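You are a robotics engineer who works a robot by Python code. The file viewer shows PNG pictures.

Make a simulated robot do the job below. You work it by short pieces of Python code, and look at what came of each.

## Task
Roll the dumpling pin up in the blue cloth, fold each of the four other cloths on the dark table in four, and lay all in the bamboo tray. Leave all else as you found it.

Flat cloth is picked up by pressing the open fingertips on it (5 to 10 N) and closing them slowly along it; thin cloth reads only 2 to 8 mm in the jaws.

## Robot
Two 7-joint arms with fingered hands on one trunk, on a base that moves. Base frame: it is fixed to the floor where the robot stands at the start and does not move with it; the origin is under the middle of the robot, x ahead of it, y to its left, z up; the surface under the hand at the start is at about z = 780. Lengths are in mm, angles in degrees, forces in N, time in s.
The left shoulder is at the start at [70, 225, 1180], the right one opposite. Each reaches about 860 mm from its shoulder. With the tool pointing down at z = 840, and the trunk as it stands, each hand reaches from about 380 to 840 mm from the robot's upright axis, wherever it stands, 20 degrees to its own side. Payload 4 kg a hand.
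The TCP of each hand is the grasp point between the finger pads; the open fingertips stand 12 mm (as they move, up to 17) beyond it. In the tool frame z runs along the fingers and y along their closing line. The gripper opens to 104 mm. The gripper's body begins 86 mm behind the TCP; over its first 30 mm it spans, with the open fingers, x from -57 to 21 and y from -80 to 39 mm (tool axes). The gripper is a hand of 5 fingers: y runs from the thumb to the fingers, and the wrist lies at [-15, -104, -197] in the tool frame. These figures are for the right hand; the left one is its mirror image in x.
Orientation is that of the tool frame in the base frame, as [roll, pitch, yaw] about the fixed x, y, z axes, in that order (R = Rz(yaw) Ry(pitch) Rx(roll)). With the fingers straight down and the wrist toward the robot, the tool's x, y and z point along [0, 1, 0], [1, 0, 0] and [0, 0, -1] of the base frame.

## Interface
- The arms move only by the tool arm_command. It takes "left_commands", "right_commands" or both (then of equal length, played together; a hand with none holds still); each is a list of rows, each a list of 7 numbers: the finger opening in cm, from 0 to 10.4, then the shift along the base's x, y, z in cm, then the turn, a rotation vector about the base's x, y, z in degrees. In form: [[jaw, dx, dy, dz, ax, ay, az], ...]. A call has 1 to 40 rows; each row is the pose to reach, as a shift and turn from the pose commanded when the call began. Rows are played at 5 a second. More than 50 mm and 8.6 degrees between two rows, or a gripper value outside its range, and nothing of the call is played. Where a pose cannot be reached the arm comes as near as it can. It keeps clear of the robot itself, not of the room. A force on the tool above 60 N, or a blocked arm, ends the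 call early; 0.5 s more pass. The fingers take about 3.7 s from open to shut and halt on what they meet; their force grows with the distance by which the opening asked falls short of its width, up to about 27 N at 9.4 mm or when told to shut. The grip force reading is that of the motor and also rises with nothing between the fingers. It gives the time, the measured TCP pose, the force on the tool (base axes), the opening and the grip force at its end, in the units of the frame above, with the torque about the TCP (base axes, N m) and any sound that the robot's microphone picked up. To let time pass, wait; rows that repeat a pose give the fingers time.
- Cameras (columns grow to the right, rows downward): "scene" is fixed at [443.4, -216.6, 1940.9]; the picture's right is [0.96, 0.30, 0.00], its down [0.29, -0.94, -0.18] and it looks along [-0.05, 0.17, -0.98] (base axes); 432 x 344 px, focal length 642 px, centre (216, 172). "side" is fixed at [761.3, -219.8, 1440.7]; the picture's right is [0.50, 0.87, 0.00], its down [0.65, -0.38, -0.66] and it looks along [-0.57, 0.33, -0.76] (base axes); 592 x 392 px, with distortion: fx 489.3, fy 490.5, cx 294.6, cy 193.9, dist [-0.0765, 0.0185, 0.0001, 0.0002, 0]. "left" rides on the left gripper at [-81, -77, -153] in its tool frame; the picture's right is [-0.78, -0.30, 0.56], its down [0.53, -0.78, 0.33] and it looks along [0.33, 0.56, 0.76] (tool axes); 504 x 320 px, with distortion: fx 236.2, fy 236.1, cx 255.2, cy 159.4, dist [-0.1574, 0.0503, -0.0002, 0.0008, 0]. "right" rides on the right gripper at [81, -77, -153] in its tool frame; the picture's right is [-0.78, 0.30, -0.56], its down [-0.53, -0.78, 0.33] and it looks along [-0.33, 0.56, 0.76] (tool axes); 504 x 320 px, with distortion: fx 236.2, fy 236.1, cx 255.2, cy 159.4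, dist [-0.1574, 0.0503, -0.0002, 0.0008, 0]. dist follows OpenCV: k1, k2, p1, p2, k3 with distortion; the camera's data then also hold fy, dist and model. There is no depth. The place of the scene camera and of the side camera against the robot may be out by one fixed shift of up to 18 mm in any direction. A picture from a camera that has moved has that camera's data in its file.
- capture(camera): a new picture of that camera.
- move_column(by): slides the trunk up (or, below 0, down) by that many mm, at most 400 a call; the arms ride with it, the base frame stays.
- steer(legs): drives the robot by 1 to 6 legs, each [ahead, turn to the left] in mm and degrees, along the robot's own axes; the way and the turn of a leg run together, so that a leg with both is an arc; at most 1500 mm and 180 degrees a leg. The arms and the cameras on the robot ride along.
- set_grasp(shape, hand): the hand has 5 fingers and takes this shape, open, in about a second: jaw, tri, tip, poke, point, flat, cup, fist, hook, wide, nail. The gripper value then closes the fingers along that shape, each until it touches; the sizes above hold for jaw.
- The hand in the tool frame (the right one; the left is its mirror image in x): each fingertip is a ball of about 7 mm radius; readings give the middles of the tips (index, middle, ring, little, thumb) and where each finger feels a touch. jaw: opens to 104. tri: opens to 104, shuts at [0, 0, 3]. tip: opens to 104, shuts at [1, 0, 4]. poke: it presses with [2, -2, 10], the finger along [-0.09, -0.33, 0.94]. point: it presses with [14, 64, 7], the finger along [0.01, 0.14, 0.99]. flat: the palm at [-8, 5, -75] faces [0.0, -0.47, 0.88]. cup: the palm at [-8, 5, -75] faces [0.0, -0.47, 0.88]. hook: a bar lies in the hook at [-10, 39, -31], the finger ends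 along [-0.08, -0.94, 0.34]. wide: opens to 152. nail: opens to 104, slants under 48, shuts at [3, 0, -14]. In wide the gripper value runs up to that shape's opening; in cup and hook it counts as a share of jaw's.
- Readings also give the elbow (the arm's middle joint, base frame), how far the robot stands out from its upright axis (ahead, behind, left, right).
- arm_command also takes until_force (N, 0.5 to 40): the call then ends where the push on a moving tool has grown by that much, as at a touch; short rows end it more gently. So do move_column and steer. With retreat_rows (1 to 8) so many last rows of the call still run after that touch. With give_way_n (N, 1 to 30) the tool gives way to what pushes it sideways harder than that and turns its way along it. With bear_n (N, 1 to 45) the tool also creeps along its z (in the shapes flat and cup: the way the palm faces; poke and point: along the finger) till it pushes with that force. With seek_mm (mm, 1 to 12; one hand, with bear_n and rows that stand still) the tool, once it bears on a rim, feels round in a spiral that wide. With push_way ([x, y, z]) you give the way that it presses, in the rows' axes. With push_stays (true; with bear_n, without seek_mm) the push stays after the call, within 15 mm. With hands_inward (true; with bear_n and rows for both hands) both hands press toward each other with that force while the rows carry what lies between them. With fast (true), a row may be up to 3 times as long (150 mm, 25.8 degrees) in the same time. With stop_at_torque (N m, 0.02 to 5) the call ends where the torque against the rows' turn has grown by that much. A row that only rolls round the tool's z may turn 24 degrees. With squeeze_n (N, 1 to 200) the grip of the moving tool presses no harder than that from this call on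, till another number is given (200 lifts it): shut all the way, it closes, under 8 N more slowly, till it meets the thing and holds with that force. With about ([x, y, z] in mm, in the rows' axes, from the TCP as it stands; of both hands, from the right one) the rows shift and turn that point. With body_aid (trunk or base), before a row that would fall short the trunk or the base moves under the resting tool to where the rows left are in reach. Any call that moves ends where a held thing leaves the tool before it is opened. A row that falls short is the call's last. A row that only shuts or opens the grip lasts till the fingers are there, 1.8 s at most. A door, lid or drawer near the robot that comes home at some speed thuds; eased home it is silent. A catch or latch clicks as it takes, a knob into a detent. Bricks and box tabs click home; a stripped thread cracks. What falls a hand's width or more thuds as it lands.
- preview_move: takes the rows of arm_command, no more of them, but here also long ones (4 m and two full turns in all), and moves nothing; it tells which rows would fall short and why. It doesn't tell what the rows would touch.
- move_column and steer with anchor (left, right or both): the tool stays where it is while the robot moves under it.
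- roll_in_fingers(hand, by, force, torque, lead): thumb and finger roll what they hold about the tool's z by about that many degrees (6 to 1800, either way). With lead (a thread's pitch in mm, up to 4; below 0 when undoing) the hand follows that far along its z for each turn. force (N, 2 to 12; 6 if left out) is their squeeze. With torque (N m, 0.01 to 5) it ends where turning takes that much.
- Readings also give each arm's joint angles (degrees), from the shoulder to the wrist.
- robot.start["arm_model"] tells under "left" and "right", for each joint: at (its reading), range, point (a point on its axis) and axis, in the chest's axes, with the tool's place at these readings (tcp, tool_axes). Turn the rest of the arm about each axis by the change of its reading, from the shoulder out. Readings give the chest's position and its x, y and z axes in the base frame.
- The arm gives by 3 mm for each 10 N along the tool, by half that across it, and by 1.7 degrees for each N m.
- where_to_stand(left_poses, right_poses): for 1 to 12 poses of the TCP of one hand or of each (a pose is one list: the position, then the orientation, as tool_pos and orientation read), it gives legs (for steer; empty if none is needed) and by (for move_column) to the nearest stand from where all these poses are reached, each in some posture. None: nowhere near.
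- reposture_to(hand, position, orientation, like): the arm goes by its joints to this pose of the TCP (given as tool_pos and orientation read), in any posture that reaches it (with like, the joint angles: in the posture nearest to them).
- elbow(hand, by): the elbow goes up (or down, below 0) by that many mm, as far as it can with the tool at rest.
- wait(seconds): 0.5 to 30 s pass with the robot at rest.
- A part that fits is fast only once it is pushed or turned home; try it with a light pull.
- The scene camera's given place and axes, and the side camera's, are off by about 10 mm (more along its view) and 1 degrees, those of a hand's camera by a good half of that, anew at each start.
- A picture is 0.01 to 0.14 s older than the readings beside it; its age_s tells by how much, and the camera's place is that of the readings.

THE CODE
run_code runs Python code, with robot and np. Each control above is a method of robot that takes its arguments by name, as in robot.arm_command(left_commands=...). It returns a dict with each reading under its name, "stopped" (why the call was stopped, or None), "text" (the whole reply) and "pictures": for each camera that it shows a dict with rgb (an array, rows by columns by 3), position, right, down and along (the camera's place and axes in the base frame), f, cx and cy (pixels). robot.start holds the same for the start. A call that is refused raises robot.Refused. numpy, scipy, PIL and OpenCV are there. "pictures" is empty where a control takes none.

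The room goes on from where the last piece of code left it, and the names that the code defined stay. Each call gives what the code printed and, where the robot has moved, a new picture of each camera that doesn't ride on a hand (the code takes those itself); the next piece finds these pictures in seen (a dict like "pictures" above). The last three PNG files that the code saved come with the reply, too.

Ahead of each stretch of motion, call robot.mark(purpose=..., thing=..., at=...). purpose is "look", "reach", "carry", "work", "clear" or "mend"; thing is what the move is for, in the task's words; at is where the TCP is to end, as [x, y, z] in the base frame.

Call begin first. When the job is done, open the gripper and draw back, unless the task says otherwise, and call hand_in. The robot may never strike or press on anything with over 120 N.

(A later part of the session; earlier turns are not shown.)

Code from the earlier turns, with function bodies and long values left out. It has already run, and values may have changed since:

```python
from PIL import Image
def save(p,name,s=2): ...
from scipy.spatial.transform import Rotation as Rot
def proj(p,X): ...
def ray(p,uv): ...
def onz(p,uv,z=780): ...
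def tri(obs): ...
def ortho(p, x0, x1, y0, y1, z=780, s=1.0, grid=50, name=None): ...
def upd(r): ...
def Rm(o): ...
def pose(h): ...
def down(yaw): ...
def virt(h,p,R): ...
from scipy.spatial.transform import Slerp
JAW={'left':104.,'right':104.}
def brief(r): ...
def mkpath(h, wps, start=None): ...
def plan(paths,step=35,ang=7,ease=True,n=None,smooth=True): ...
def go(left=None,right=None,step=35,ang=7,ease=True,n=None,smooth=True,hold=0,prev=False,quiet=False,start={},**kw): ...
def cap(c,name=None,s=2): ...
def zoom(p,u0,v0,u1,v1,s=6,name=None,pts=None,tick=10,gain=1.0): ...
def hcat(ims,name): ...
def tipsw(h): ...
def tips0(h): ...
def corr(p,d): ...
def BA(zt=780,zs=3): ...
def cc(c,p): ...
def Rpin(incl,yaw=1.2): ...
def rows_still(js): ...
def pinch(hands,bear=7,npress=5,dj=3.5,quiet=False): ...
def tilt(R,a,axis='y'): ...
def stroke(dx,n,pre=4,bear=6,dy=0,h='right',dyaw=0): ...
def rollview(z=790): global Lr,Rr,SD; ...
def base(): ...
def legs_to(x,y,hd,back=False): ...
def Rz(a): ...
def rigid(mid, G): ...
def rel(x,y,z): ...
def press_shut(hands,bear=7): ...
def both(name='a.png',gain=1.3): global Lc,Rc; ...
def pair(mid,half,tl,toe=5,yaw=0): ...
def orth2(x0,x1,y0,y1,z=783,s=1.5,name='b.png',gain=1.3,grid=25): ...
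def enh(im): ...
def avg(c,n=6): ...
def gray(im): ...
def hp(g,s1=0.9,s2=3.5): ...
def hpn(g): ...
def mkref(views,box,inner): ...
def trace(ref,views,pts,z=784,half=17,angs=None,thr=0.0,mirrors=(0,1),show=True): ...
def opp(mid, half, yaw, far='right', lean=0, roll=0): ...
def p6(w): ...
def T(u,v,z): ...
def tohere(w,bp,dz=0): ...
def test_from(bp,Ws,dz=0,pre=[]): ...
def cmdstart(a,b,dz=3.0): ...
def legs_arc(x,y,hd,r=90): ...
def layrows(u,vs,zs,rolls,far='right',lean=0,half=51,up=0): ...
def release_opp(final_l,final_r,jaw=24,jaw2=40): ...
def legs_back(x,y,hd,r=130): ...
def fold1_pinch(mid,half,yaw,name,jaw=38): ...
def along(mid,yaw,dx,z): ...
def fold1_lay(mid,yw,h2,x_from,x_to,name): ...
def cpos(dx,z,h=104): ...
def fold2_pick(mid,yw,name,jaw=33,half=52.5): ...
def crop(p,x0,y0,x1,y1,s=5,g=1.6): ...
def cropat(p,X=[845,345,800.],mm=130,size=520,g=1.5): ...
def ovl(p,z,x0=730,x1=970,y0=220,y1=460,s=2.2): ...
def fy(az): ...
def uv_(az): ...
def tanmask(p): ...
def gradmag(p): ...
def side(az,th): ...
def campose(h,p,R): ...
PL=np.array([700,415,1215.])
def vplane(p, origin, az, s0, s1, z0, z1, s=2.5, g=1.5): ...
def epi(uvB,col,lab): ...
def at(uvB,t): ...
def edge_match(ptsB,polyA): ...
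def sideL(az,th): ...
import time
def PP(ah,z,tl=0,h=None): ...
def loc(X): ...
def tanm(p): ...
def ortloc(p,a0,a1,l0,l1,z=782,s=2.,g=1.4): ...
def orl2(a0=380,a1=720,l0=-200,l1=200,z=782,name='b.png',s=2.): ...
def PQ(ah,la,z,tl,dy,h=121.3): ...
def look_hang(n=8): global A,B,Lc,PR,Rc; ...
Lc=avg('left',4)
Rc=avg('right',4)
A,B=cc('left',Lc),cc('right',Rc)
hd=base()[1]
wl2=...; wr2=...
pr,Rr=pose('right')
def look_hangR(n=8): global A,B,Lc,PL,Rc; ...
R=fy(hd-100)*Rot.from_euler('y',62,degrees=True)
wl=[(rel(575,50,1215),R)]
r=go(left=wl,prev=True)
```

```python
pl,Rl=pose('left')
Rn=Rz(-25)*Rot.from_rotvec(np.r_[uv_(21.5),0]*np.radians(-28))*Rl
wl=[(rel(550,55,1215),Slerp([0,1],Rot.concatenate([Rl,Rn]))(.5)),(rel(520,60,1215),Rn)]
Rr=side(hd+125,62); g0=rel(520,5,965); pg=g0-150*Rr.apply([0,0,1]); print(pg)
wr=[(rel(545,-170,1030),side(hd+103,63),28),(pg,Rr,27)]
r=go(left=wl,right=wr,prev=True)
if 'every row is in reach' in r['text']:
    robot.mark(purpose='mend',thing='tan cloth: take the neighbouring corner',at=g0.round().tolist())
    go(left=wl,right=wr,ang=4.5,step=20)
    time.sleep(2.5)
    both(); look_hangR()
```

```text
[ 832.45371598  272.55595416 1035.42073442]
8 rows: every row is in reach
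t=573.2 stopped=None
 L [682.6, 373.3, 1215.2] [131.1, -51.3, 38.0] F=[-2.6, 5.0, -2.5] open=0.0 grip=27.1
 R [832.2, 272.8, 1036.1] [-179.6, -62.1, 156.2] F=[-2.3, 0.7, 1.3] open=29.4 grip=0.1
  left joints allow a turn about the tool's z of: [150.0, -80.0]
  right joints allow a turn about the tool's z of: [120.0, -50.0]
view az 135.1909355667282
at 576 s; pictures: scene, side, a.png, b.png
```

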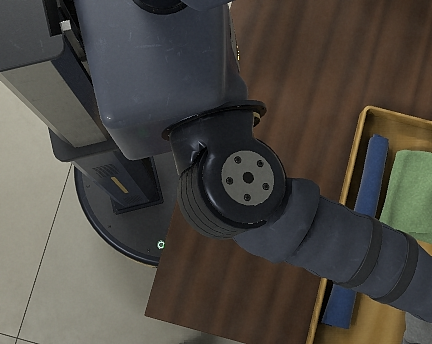

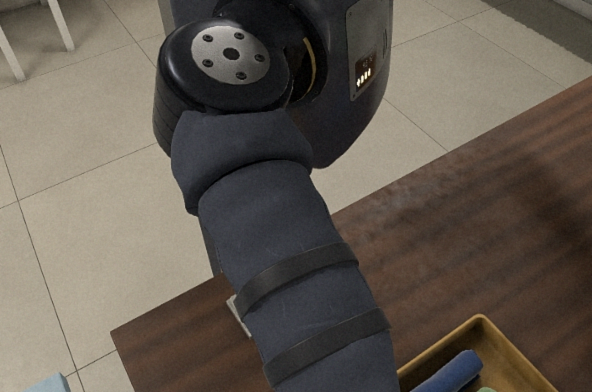

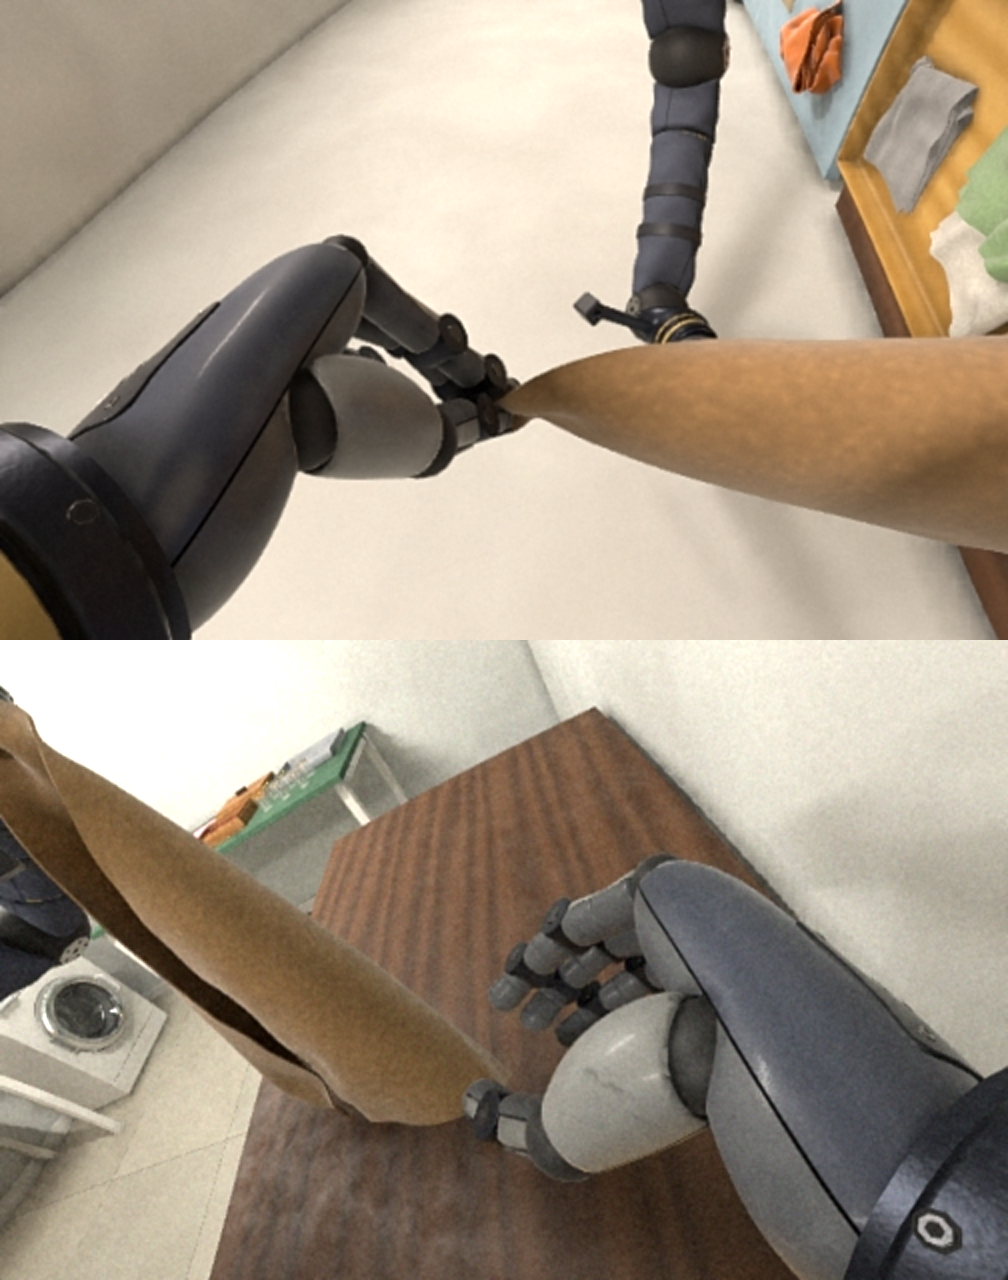

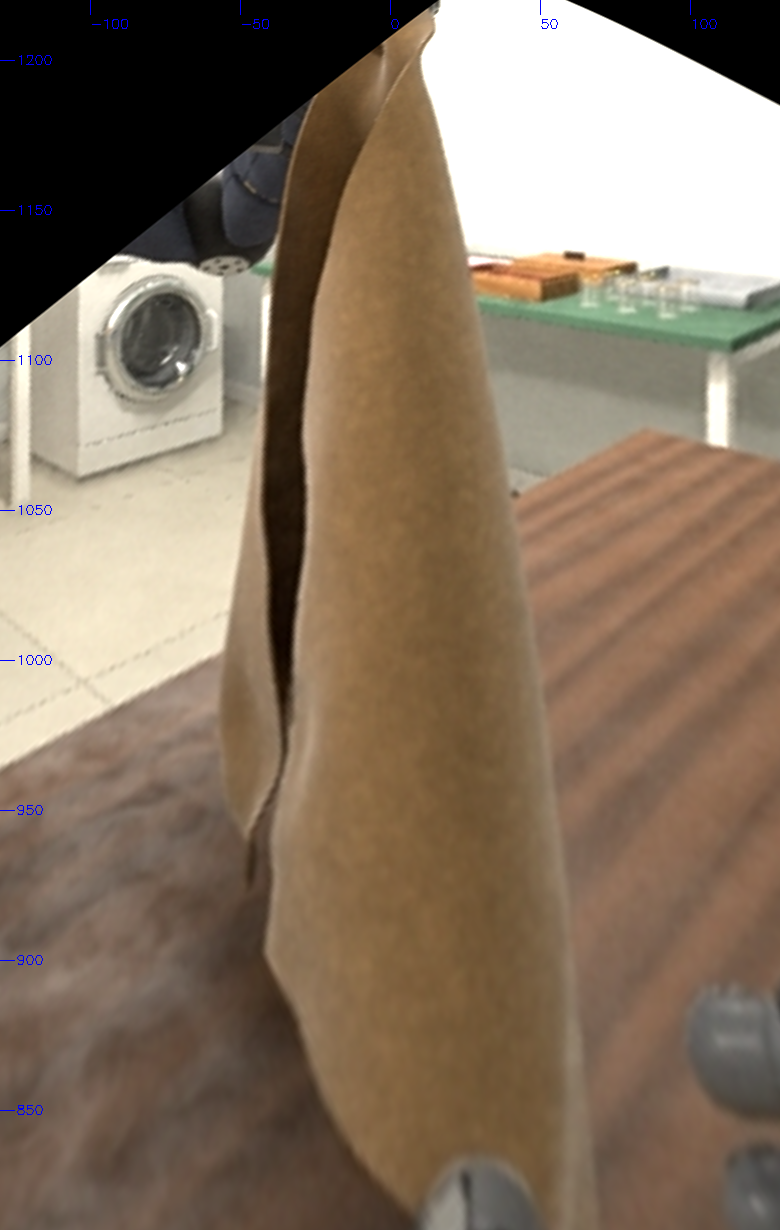

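```python
RT16=avg('right',14); B1=cc('right',RT16); print(B1['position'])
zoom(RT16,90,150,220,260,s=9,name='a.png',gain=2.0)
for uv in [(181,237),(175,234),(168,230)]:
    for z in (945,955,965):
        X=onz(B1,uv,z)[0]; print(uv,X.round(),np.linalg.norm(X-PL).round())
```

```text
[ 889.84108122  167.43557909 1172.28547359]
(181, 237) [682. 323. 945.] 275.0
(181, 237) [692. 316. 955.] 267.0
(181, 237) [701. 309. 965.] 259.0
(175, 234) [670. 331. 945.] 274.0
(175, 234) [680. 323. 955.] 265.0
(175, 234) [690. 316. 965.] 257.0
(168, 230) [655. 341. 945.] 273.0
(168, 230) [666. 333. 955.] 264.0
(168, 230) [676. 326. 965.] 255.0
at 576 s; pictures: a.png
```

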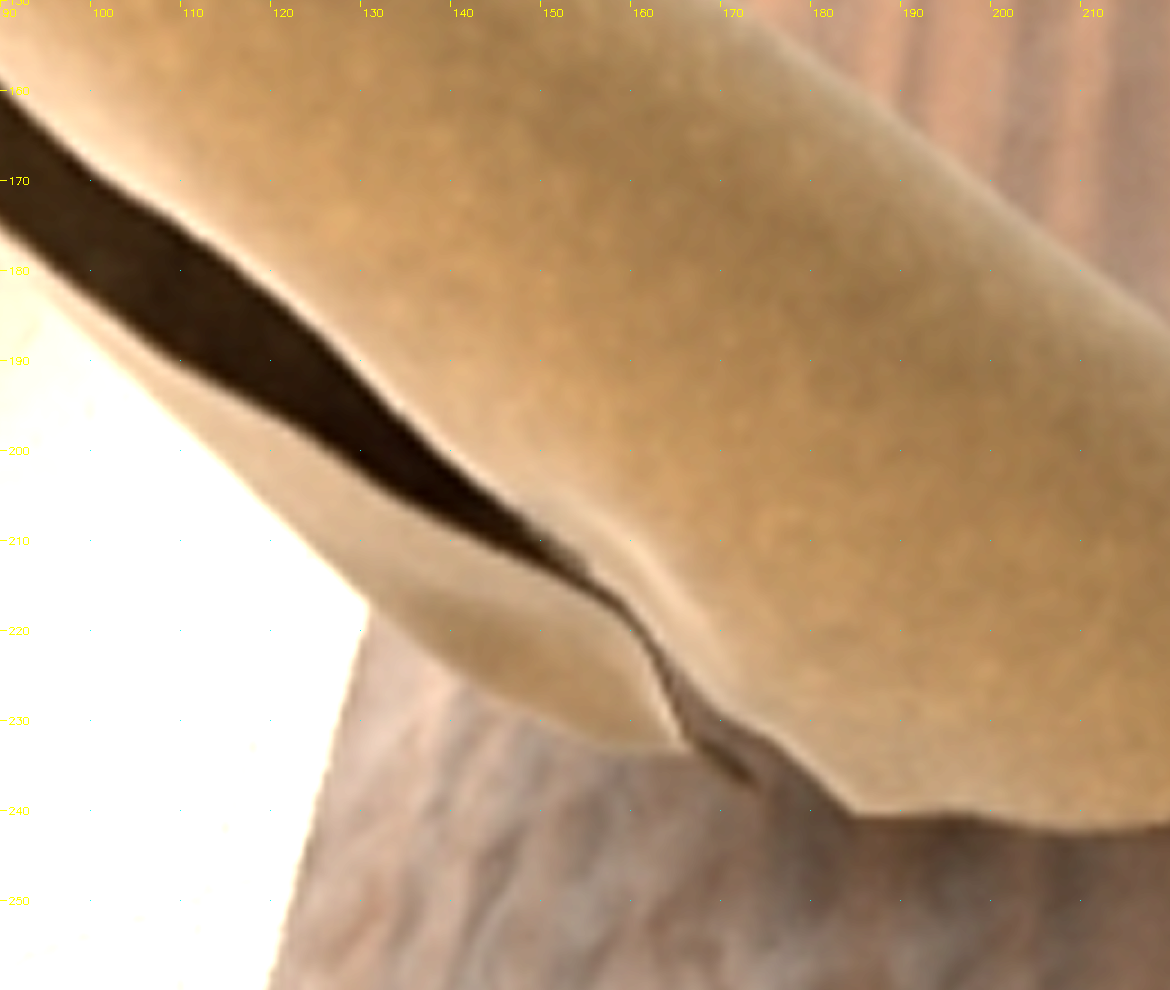

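```python
u_=np.r_[uv_(145),0]; n_=np.r_[uv_(55),0]
Rr=side(112,62)
def tcp_for_tips(Xt,R,half=18): return Xt-R.apply([0,half,4])
E1=np.array([665,333,1048.])
P1=tcp_for_tips(E1-38*u_-8*n_,Rr); print(P1)
wr=[([760,262,1045],side(132,62),24),(P1,Rr,22)]
r=go(right=wr,prev=True)
if 'every row is in reach' in r['text']:
    go(right=wr,step=18,ang=5.5)
time.sleep(1.5)
RT17=avg('right',12); B2=cc('right',RT17); print(B2['position'])
Lc=avg('left',3); Rc=RT17; both()
azv=np.degrees(np.arctan2(*(np.array([675,325])-B2['position'][:2])[::-1])); print(azv)
Image.fromarray(vplane(B2,np.array([675,325.]),azv-90,-100,100,880,1200,s=3.6,g=1.6)).save('b.png')
```

```text
[ 676.17288877  294.63334137 1049.87788625]
8 rows: every row is in reach
t=578.4 stopped=None
 L [682.6, 373.0, 1215.7] [131.3, -51.4, 38.0] F=[-3.5, 5.0, -2.9] open=0.0 grip=26.9
 R [675.9, 295.0, 1049.4] [179.8, -61.9, 111.9] F=[-0.5, -1.2, 2.7] open=24.0 grip=0.0
  right joints allow a turn about the tool's z of: [90.0, -360.0]
[ 641.24325281  179.51290086 1185.79148426]
76.93705119158321
at 578 s; pictures: scene, side, a.png, b.png
```

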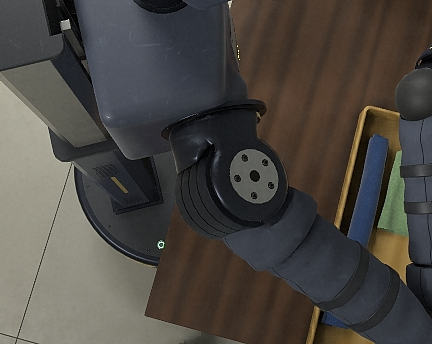

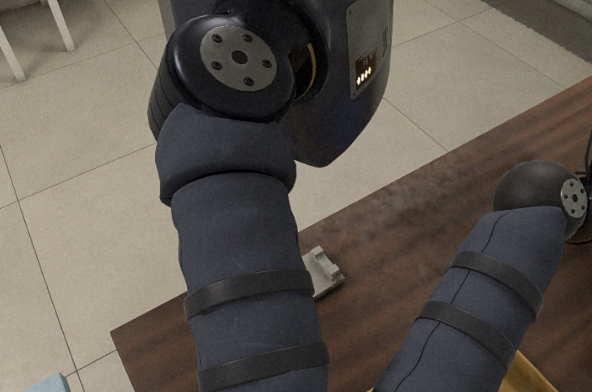

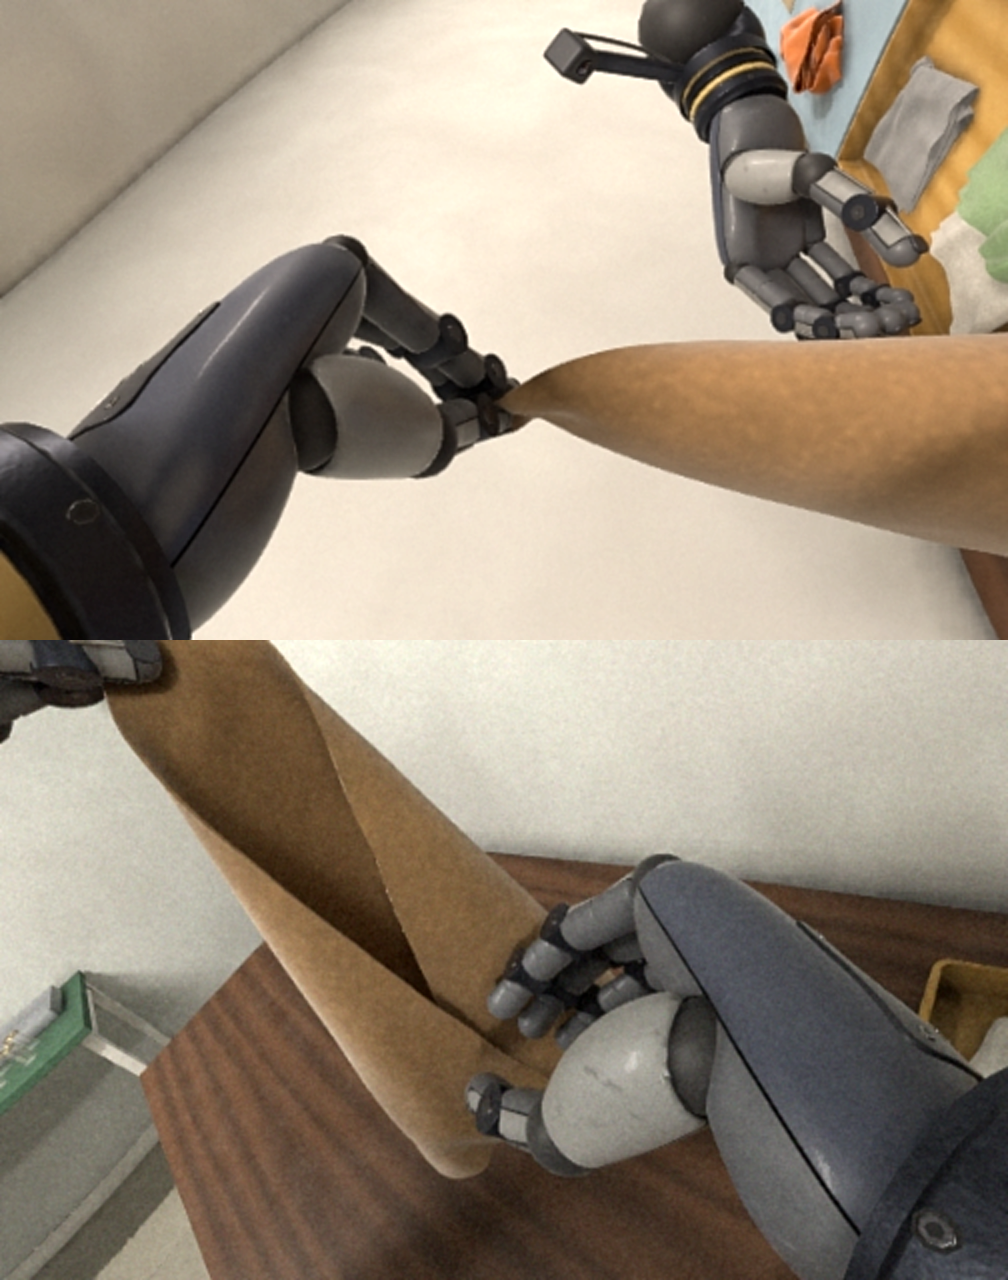

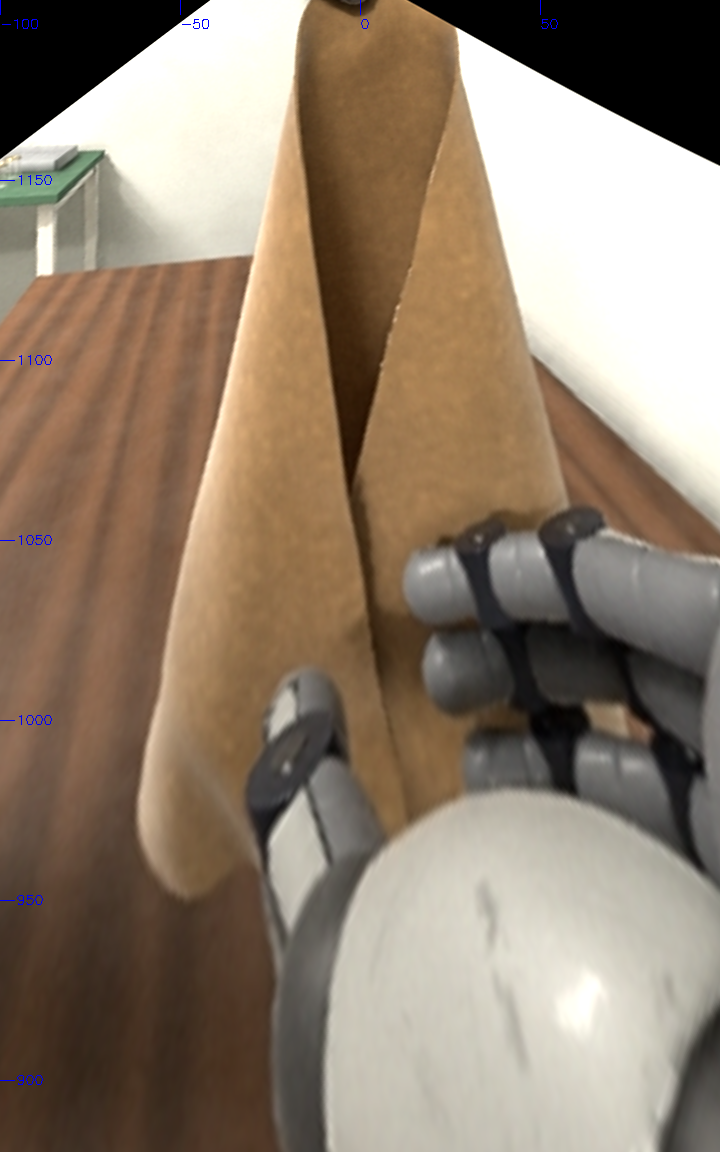

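```python
A,B=B1,B2
def edge_match(ptsB,polyA,t0=120,t1=450):
    polyA=np.array(polyA,float); t=np.linspace(0,len(polyA)-1,600); pa=np.stack([np.interp(t,np.arange(len(polyA)),polyA[:,k]) for k in (0,1)],1); out=[]
    for uvB in ptsB:
        ts=np.arange(t0,t1,.5); X=B['position']+ts[:,None]*ray(B,uvB)[0]; q=proj(A,X)
        D=np.linalg.norm(q[:,None]-pa[None],axis=2); i,j=np.unravel_index(np.nanargmin(D),D.shape)
        print(uvB,X[i].round(1),round(D[i,j],1),'u,n',round((X[i]-E1)@u_,1),round((X[i]-E1)@n_,1)); out.append(X[i])
    return np.array(out)
zoom(RT17,120,100,300,270,s=6,name='a.png',gain=2.0)
EE=edge_match([(135,125),(180,155),(216,180),(231,191),(245,201),(260,211),(272,217.5)],[(30,115),(60,147),(90,175),(108,189),(120,196),(135,206),(150,213),(159,218),(163,226),(167,233),(174,237.5)])
EA=edge_match([(185,100),(198,135),(208,162),(216,179)],[(40,100),(70,137),(90,160),(102,170),(115,179),(125,187),(138,200),(150,209),(155,213)])
pr,Rr=pose('right'); tp_=pr+Rr.apply([[6,19,4],[-11,19,4],[0,-19,3]]); print([(round((t-E1)@u_),round((t-E1)@n_),round(t[2])) for t in tp_])
```

```text
(135, 125) [ 660.2  347.3 1134.3] 0.2 u,n 12.1 8.9
(180, 155) [ 666.7  335.7 1099. ] 0.2 u,n 0.2 3.2
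(216, 180) [ 672.5  328.5 1063.1] 0.1 u,n -8.7 0.6
(231, 191) [ 675.5  327.8 1042.6] 0.1 u,n -11.5 1.8
(245, 201) [ 678.7  326.8 1021.2] 0.0 u,n -14.8 2.8
(260, 211) [683.7 327.5 992.7] 0.1 u,n -18.5 6.2
(272, 217.5) [686.2 317.8 982.4] 0.0 u,n -26.1 -0.3
(185, 100) [ 695.   332.7 1127.6] 0.1 u,n -24.7 17.0
(198, 135) [ 686.6  333.8 1100.5] 0.3 u,n -17.3 13.0
(208, 162) [ 679.8  338.3 1074. ] 0.1 u,n -9.1 12.8
(216, 179) [ 675.9  342.1 1052.6] 0.1 u,n -3.7 13.7
[(-36, -6, 1053), (-43, -10, 1038), (-18, -39, 1048)]
at 578 s; pictures: a.png
```

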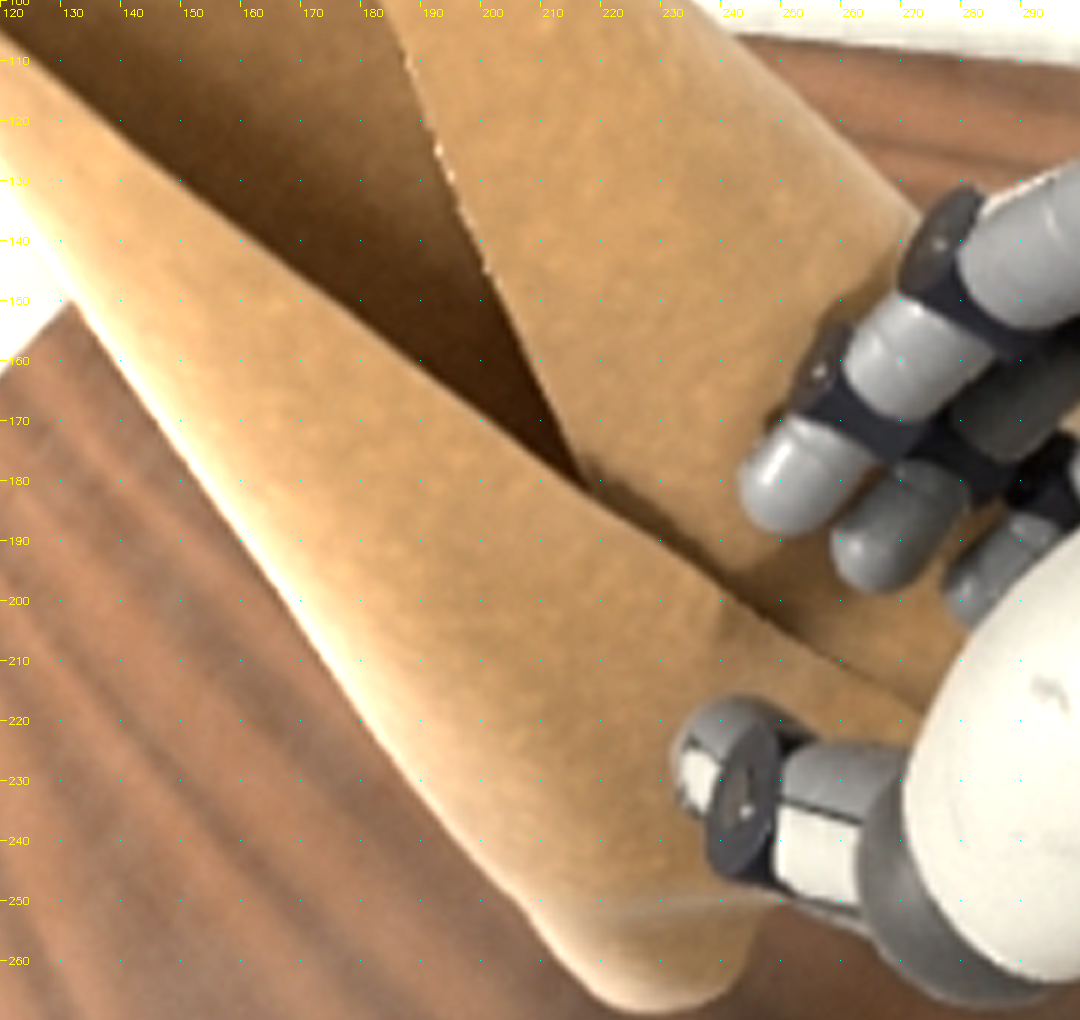

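```python
Rr=side(115,72)
def ti(u,n,z): return np.r_[(E1+u*u_+n*n_)[:2],z]-Rr.apply([6,19,4])
wr=[(ti(-27,13,1064),Rr,23),(ti(5,15,1062),Rr,23),(ti(0,17,1025),Rr,23)]
r=go(right=wr,prev=True)
if 'every row is in reach' in r['text']:
    go(right=wr,step=11)
time.sleep(.7)
Rc=avg('right',6); Lc=avg('left',3)
zoom(Rc,140,110,320,280,s=6,name='a.png',gain=2.0)
```

```text
5 rows: every row is in reach
t=580.8 stopped=None
 L [682.7, 372.9, 1215.7] [131.3, -51.4, 38.0] F=[-3.6, 4.7, -2.9] open=0.0 grip=27.0
 R [660.0, 333.3, 1019.9] [179.7, -72.1, 115.4] F=[-1.1, -0.2, 3.8] open=24.3 grip=0.0
  right joints allow a turn about the tool's z of: [100.0, -360.0]
at 584 s; pictures: scene, side, a.png
```

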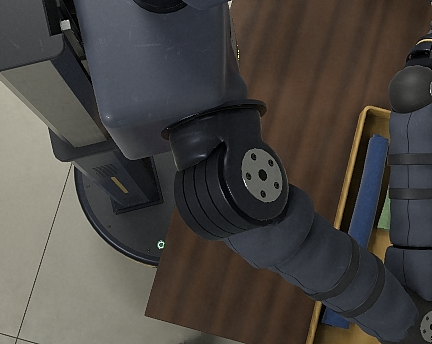

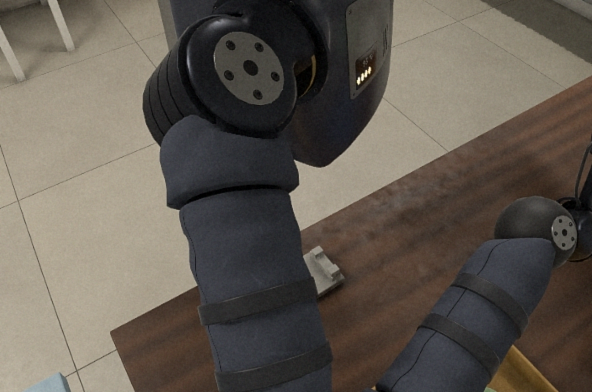

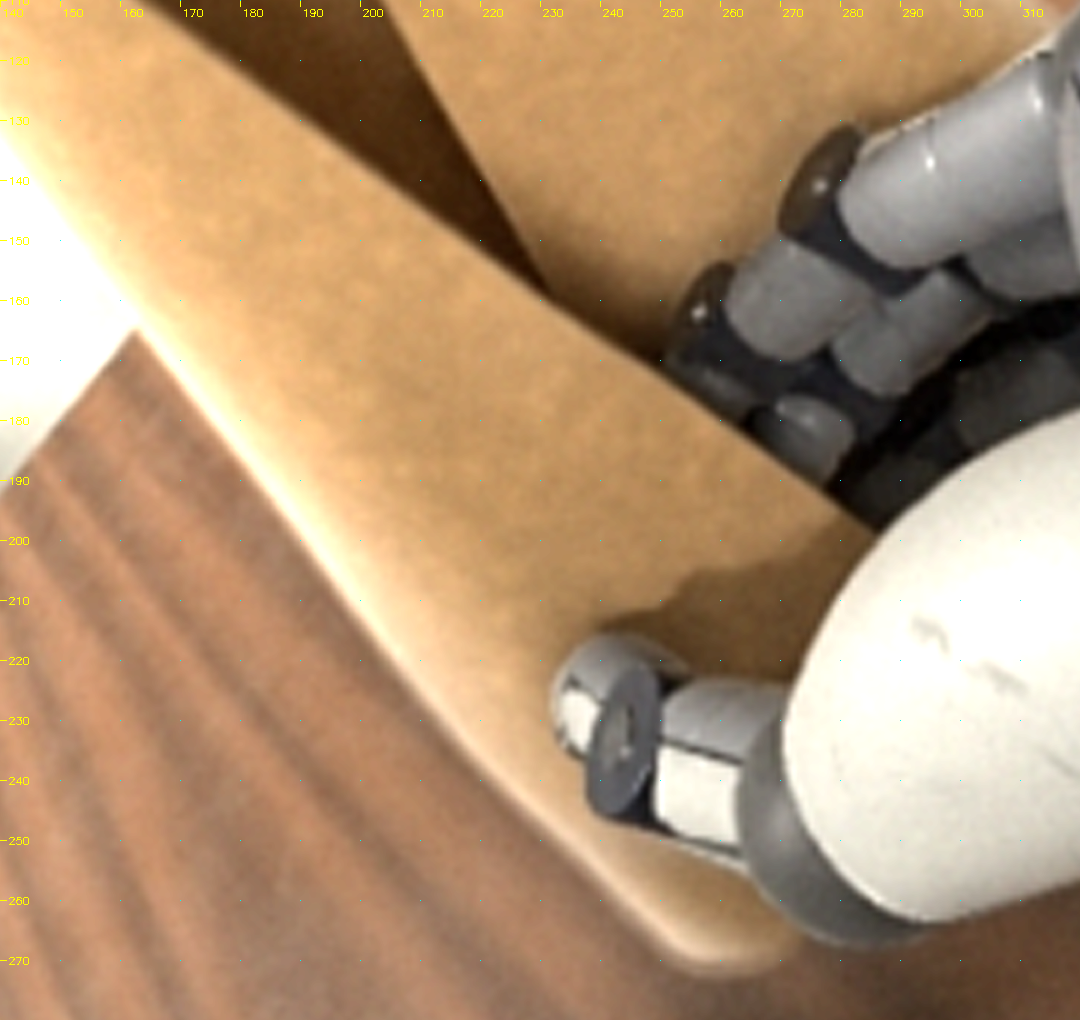

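```python
wr=[(ti(-13,15,982),Rr,23)]
go(right=wr,step=11)
time.sleep(.7)
Rc=avg('right',8); B3=cc('right',Rc)
pr,_=pose('right')
zoom(Rc,140,110,320,280,s=6,name='a.png',gain=2.0,pts=proj(B3,pr+Rr.apply([[0,0,3],[0,8,3]])))
for uv in [(246,203)]: pass
print(np.linalg.norm(pr-pose('left')[0]))
```

```text
t=585.4 stopped=None
 L [682.7, 372.9, 1215.7] [131.3, -51.4, 38.0] F=[-3.4, 4.6, -2.8] open=0.0 grip=27.5
 R [669.7, 325.0, 977.9] [180.0, -72.1, 115.0] F=[-1.8, 0.0, 3.5] open=24.3 grip=0.1
  right joints allow a turn about the tool's z of: [170.0, -360.0]
242.924370947009
at 586 s; pictures: scene, side, a.png
```

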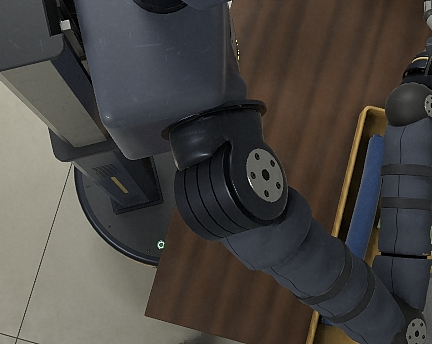

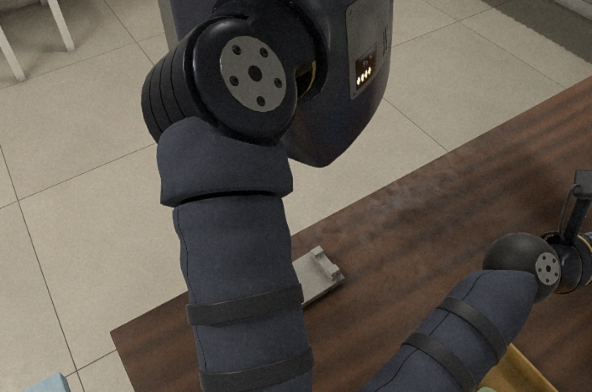

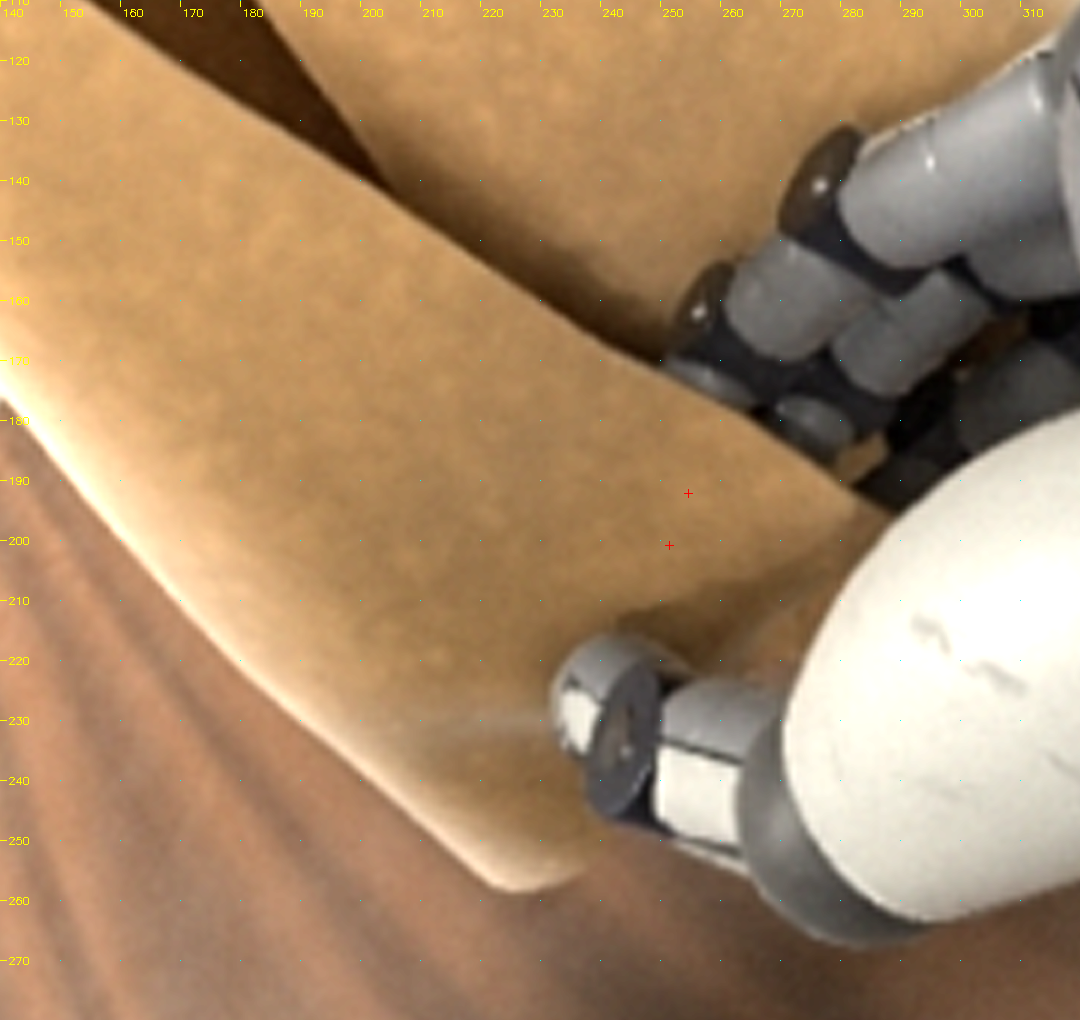

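```python
r=upd(robot.arm_command(right_commands=rows_still([0,0]),squeeze_n=200)); JAW['right']=0.; brief(r)
Rc=avg('right',4); zoom(Rc,140,110,320,280,s=5,name='b.png',gain=2.0)
if r['right_finger_force']>20:
    hd=base()[1]; yw=hd+3; org=rel(0,72,0)[:2]; h2=120
    a0,b0=pose('left'),pose('right'); print(np.linalg.norm(a0[0]-b0[0]))
    W=[PP(690,1105,-5)]
    midL=((a0[0]+W[0][0][0])/2+[0,0,5],Slerp([0,1],Rot.concatenate([a0[1],W[0][0][1]]))(.5))
    midR=((b0[0]+W[0][1][0])/2+[12,-18,0],Slerp([0,1],Rot.concatenate([b0[1],W[0][1][1]]))(.5))
    wl=[midL,W[0][0]];wr=[midR,W[0][1]]
    rows=plan({'left':mkpath('left',wl),'right':mkpath('right',wr)},step=16,ang=5)
    dd=np.linalg.norm((a0[0]+rows['left'][:,1:4]*10)-(b0[0]+rows['right'][:,1:4]*10),axis=1); print(dd.round())
    r=go(left=wl,right=wr,prev=True)
    if 'every row is in reach' in r['text'] and dd.max()<243.5:
        robot.mark(purpose='mend',thing='tan cloth: spread it out',at=W[0][1][0].round().tolist())
        go(left=wl,right=wr,step=16,ang=5)
        time.sleep(2)
        both()
```

```text
t=587.9 stopped=None
 L [682.6, 372.9, 1215.4] [131.2, -51.4, 38.1] F=[-3.5, 4.5, -3.8] open=0.0 grip=27.2
 R [669.5, 325.2, 978.5] [180.0, -72.1, 115.0] F=[-1.7, 0.3, 4.7] open=0.0 grip=26.8
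  right joints allow a turn about the tool's z of: [170.0, -360.0]
242.00931800242742
[238. 231. 225. 220. 215. 211. 207. 204. 202. 201. 200. 201. 202. 203.
 205. 207. 210. 213. 216. 220. 224. 228. 233. 238. 240.]
18 rows: every row is in reach
t=595.5 stopped=None
 L [733.2, 599.9, 1104.7] [174.9, -0.1, 122.6] F=[-1.5, -0.2, -0.8] open=0.0 grip=27.0
 R [870.0, 402.3, 1104.3] [175.2, 0.4, 126.7] F=[-0.1, 0.7, 0.0] open=0.0 grip=27.2
  left joints allow a turn about the tool's z of: [90.0, -110.0]
  right joints allow a turn about the tool's z of: [70.0, -80.0]
at 597 s; pictures: scene, side, b.png, a.png
```

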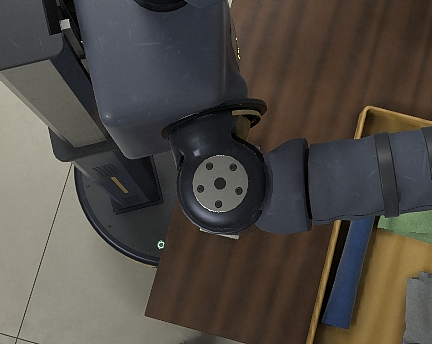

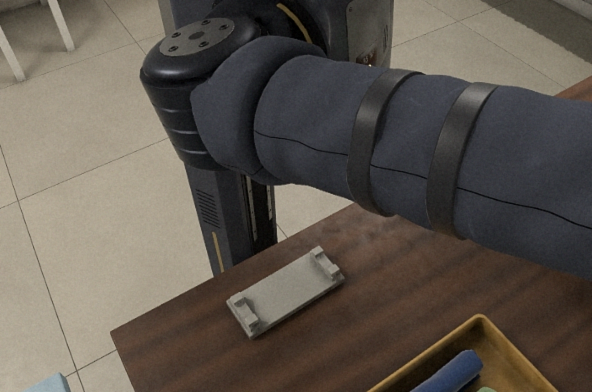

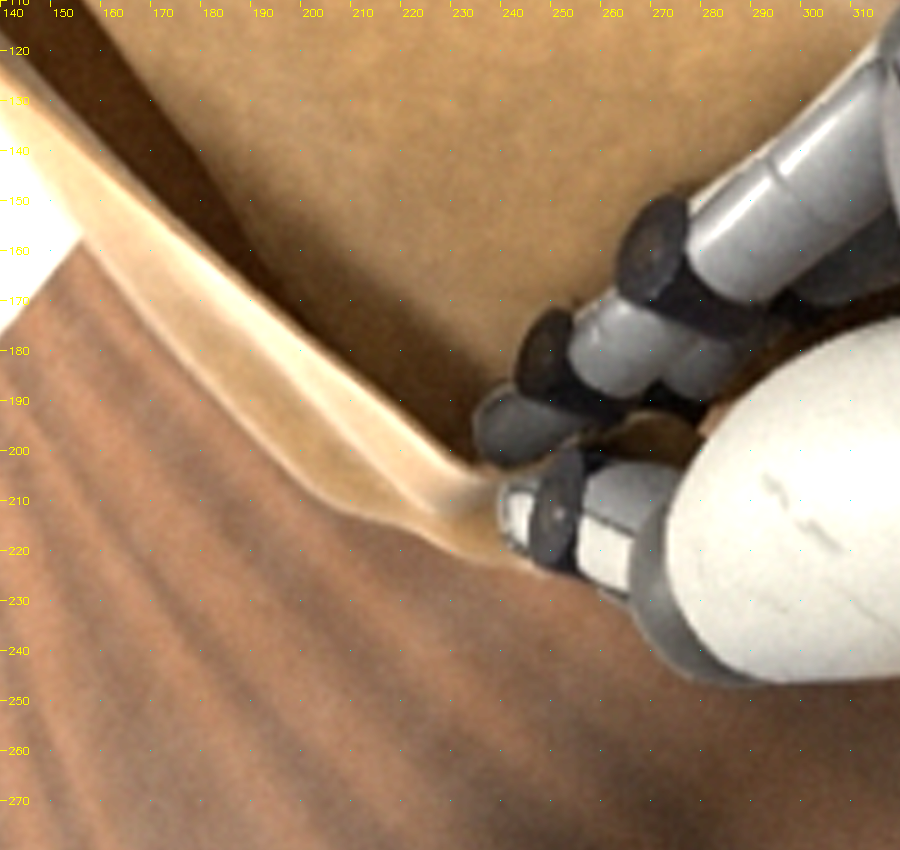

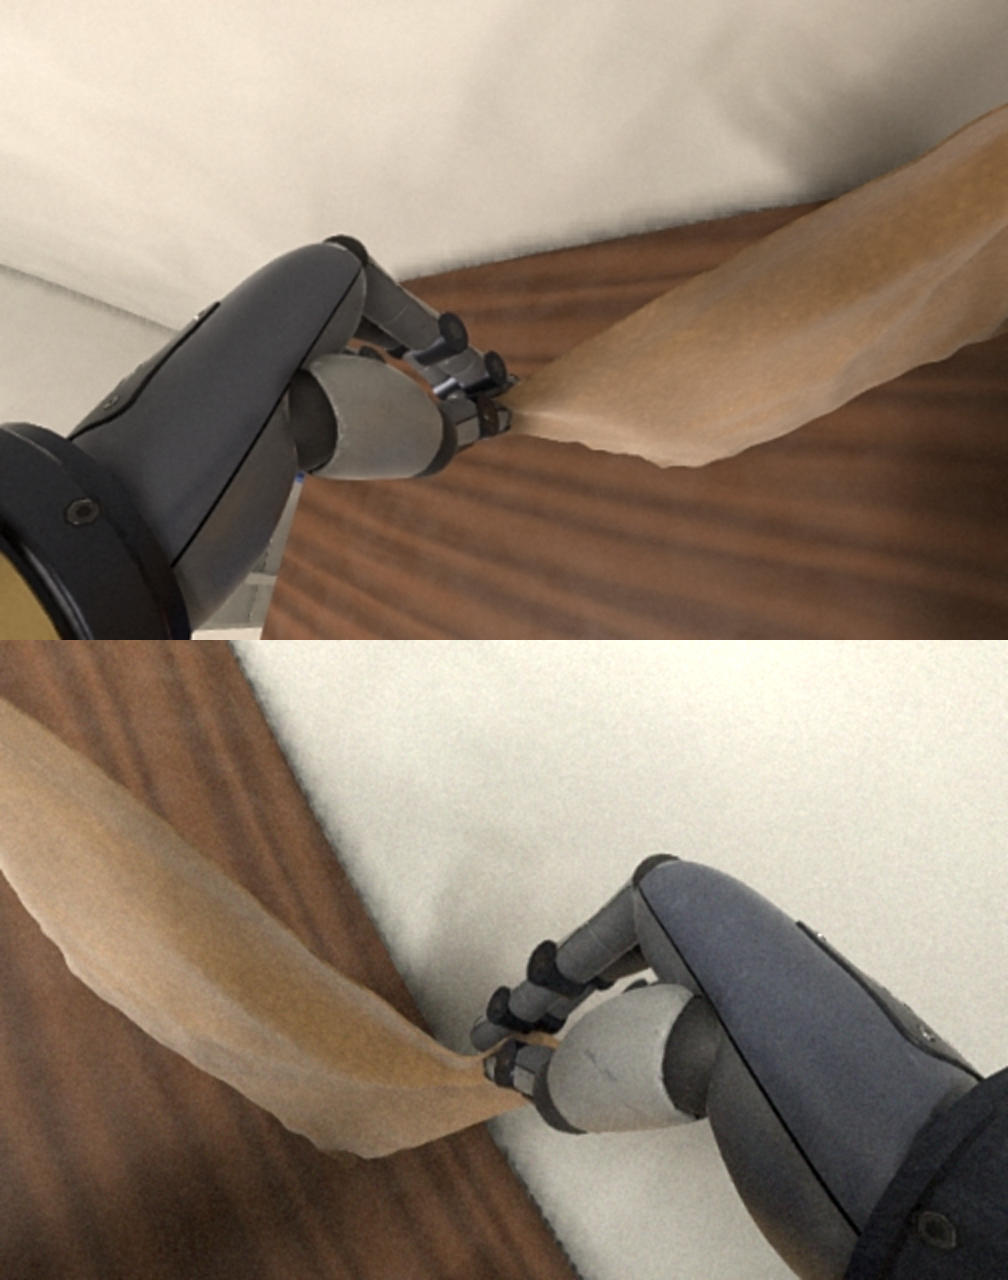

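```python
h2=120.5
W=[PP(676,1055,-6),PP(626,1022,-8),PP(513,1012,-10),PP(470,972,-8),PP(450,922,-4)]
wl=[w[0] for w in W];wr=[w[1] for w in W]
r=go(left=wl,right=wr,prev=True)
if 'every row is in reach' in r['text']:
    robot.mark(purpose='work',thing='tan cloth: first fold',at=wr[-1][0].round().tolist())
    go(left=wl,right=wr,step=15)
    time.sleep(1)
Lc=avg('left',6);Rc=avg('right',8)
both(); orl2()
```

```text
11 rows: every row is in reach
t=602.3 stopped=None
 L [534.5, 466.3, 922.2] [175.8, -0.4, 122.3] F=[0.0, 0.1, -1.9] open=0.0 grip=26.9
 R [670.6, 266.7, 922.1] [175.9, 0.1, 126.3] F=[0.2, 1.3, 0.6] open=0.0 grip=27.5
  left joints allow a turn about the tool's z of: [240.0, -90.0]
  right joints allow a turn about the tool's z of: [80.0, -60.0]
at 603 s; pictures: scene, side, a.png, b.png
```

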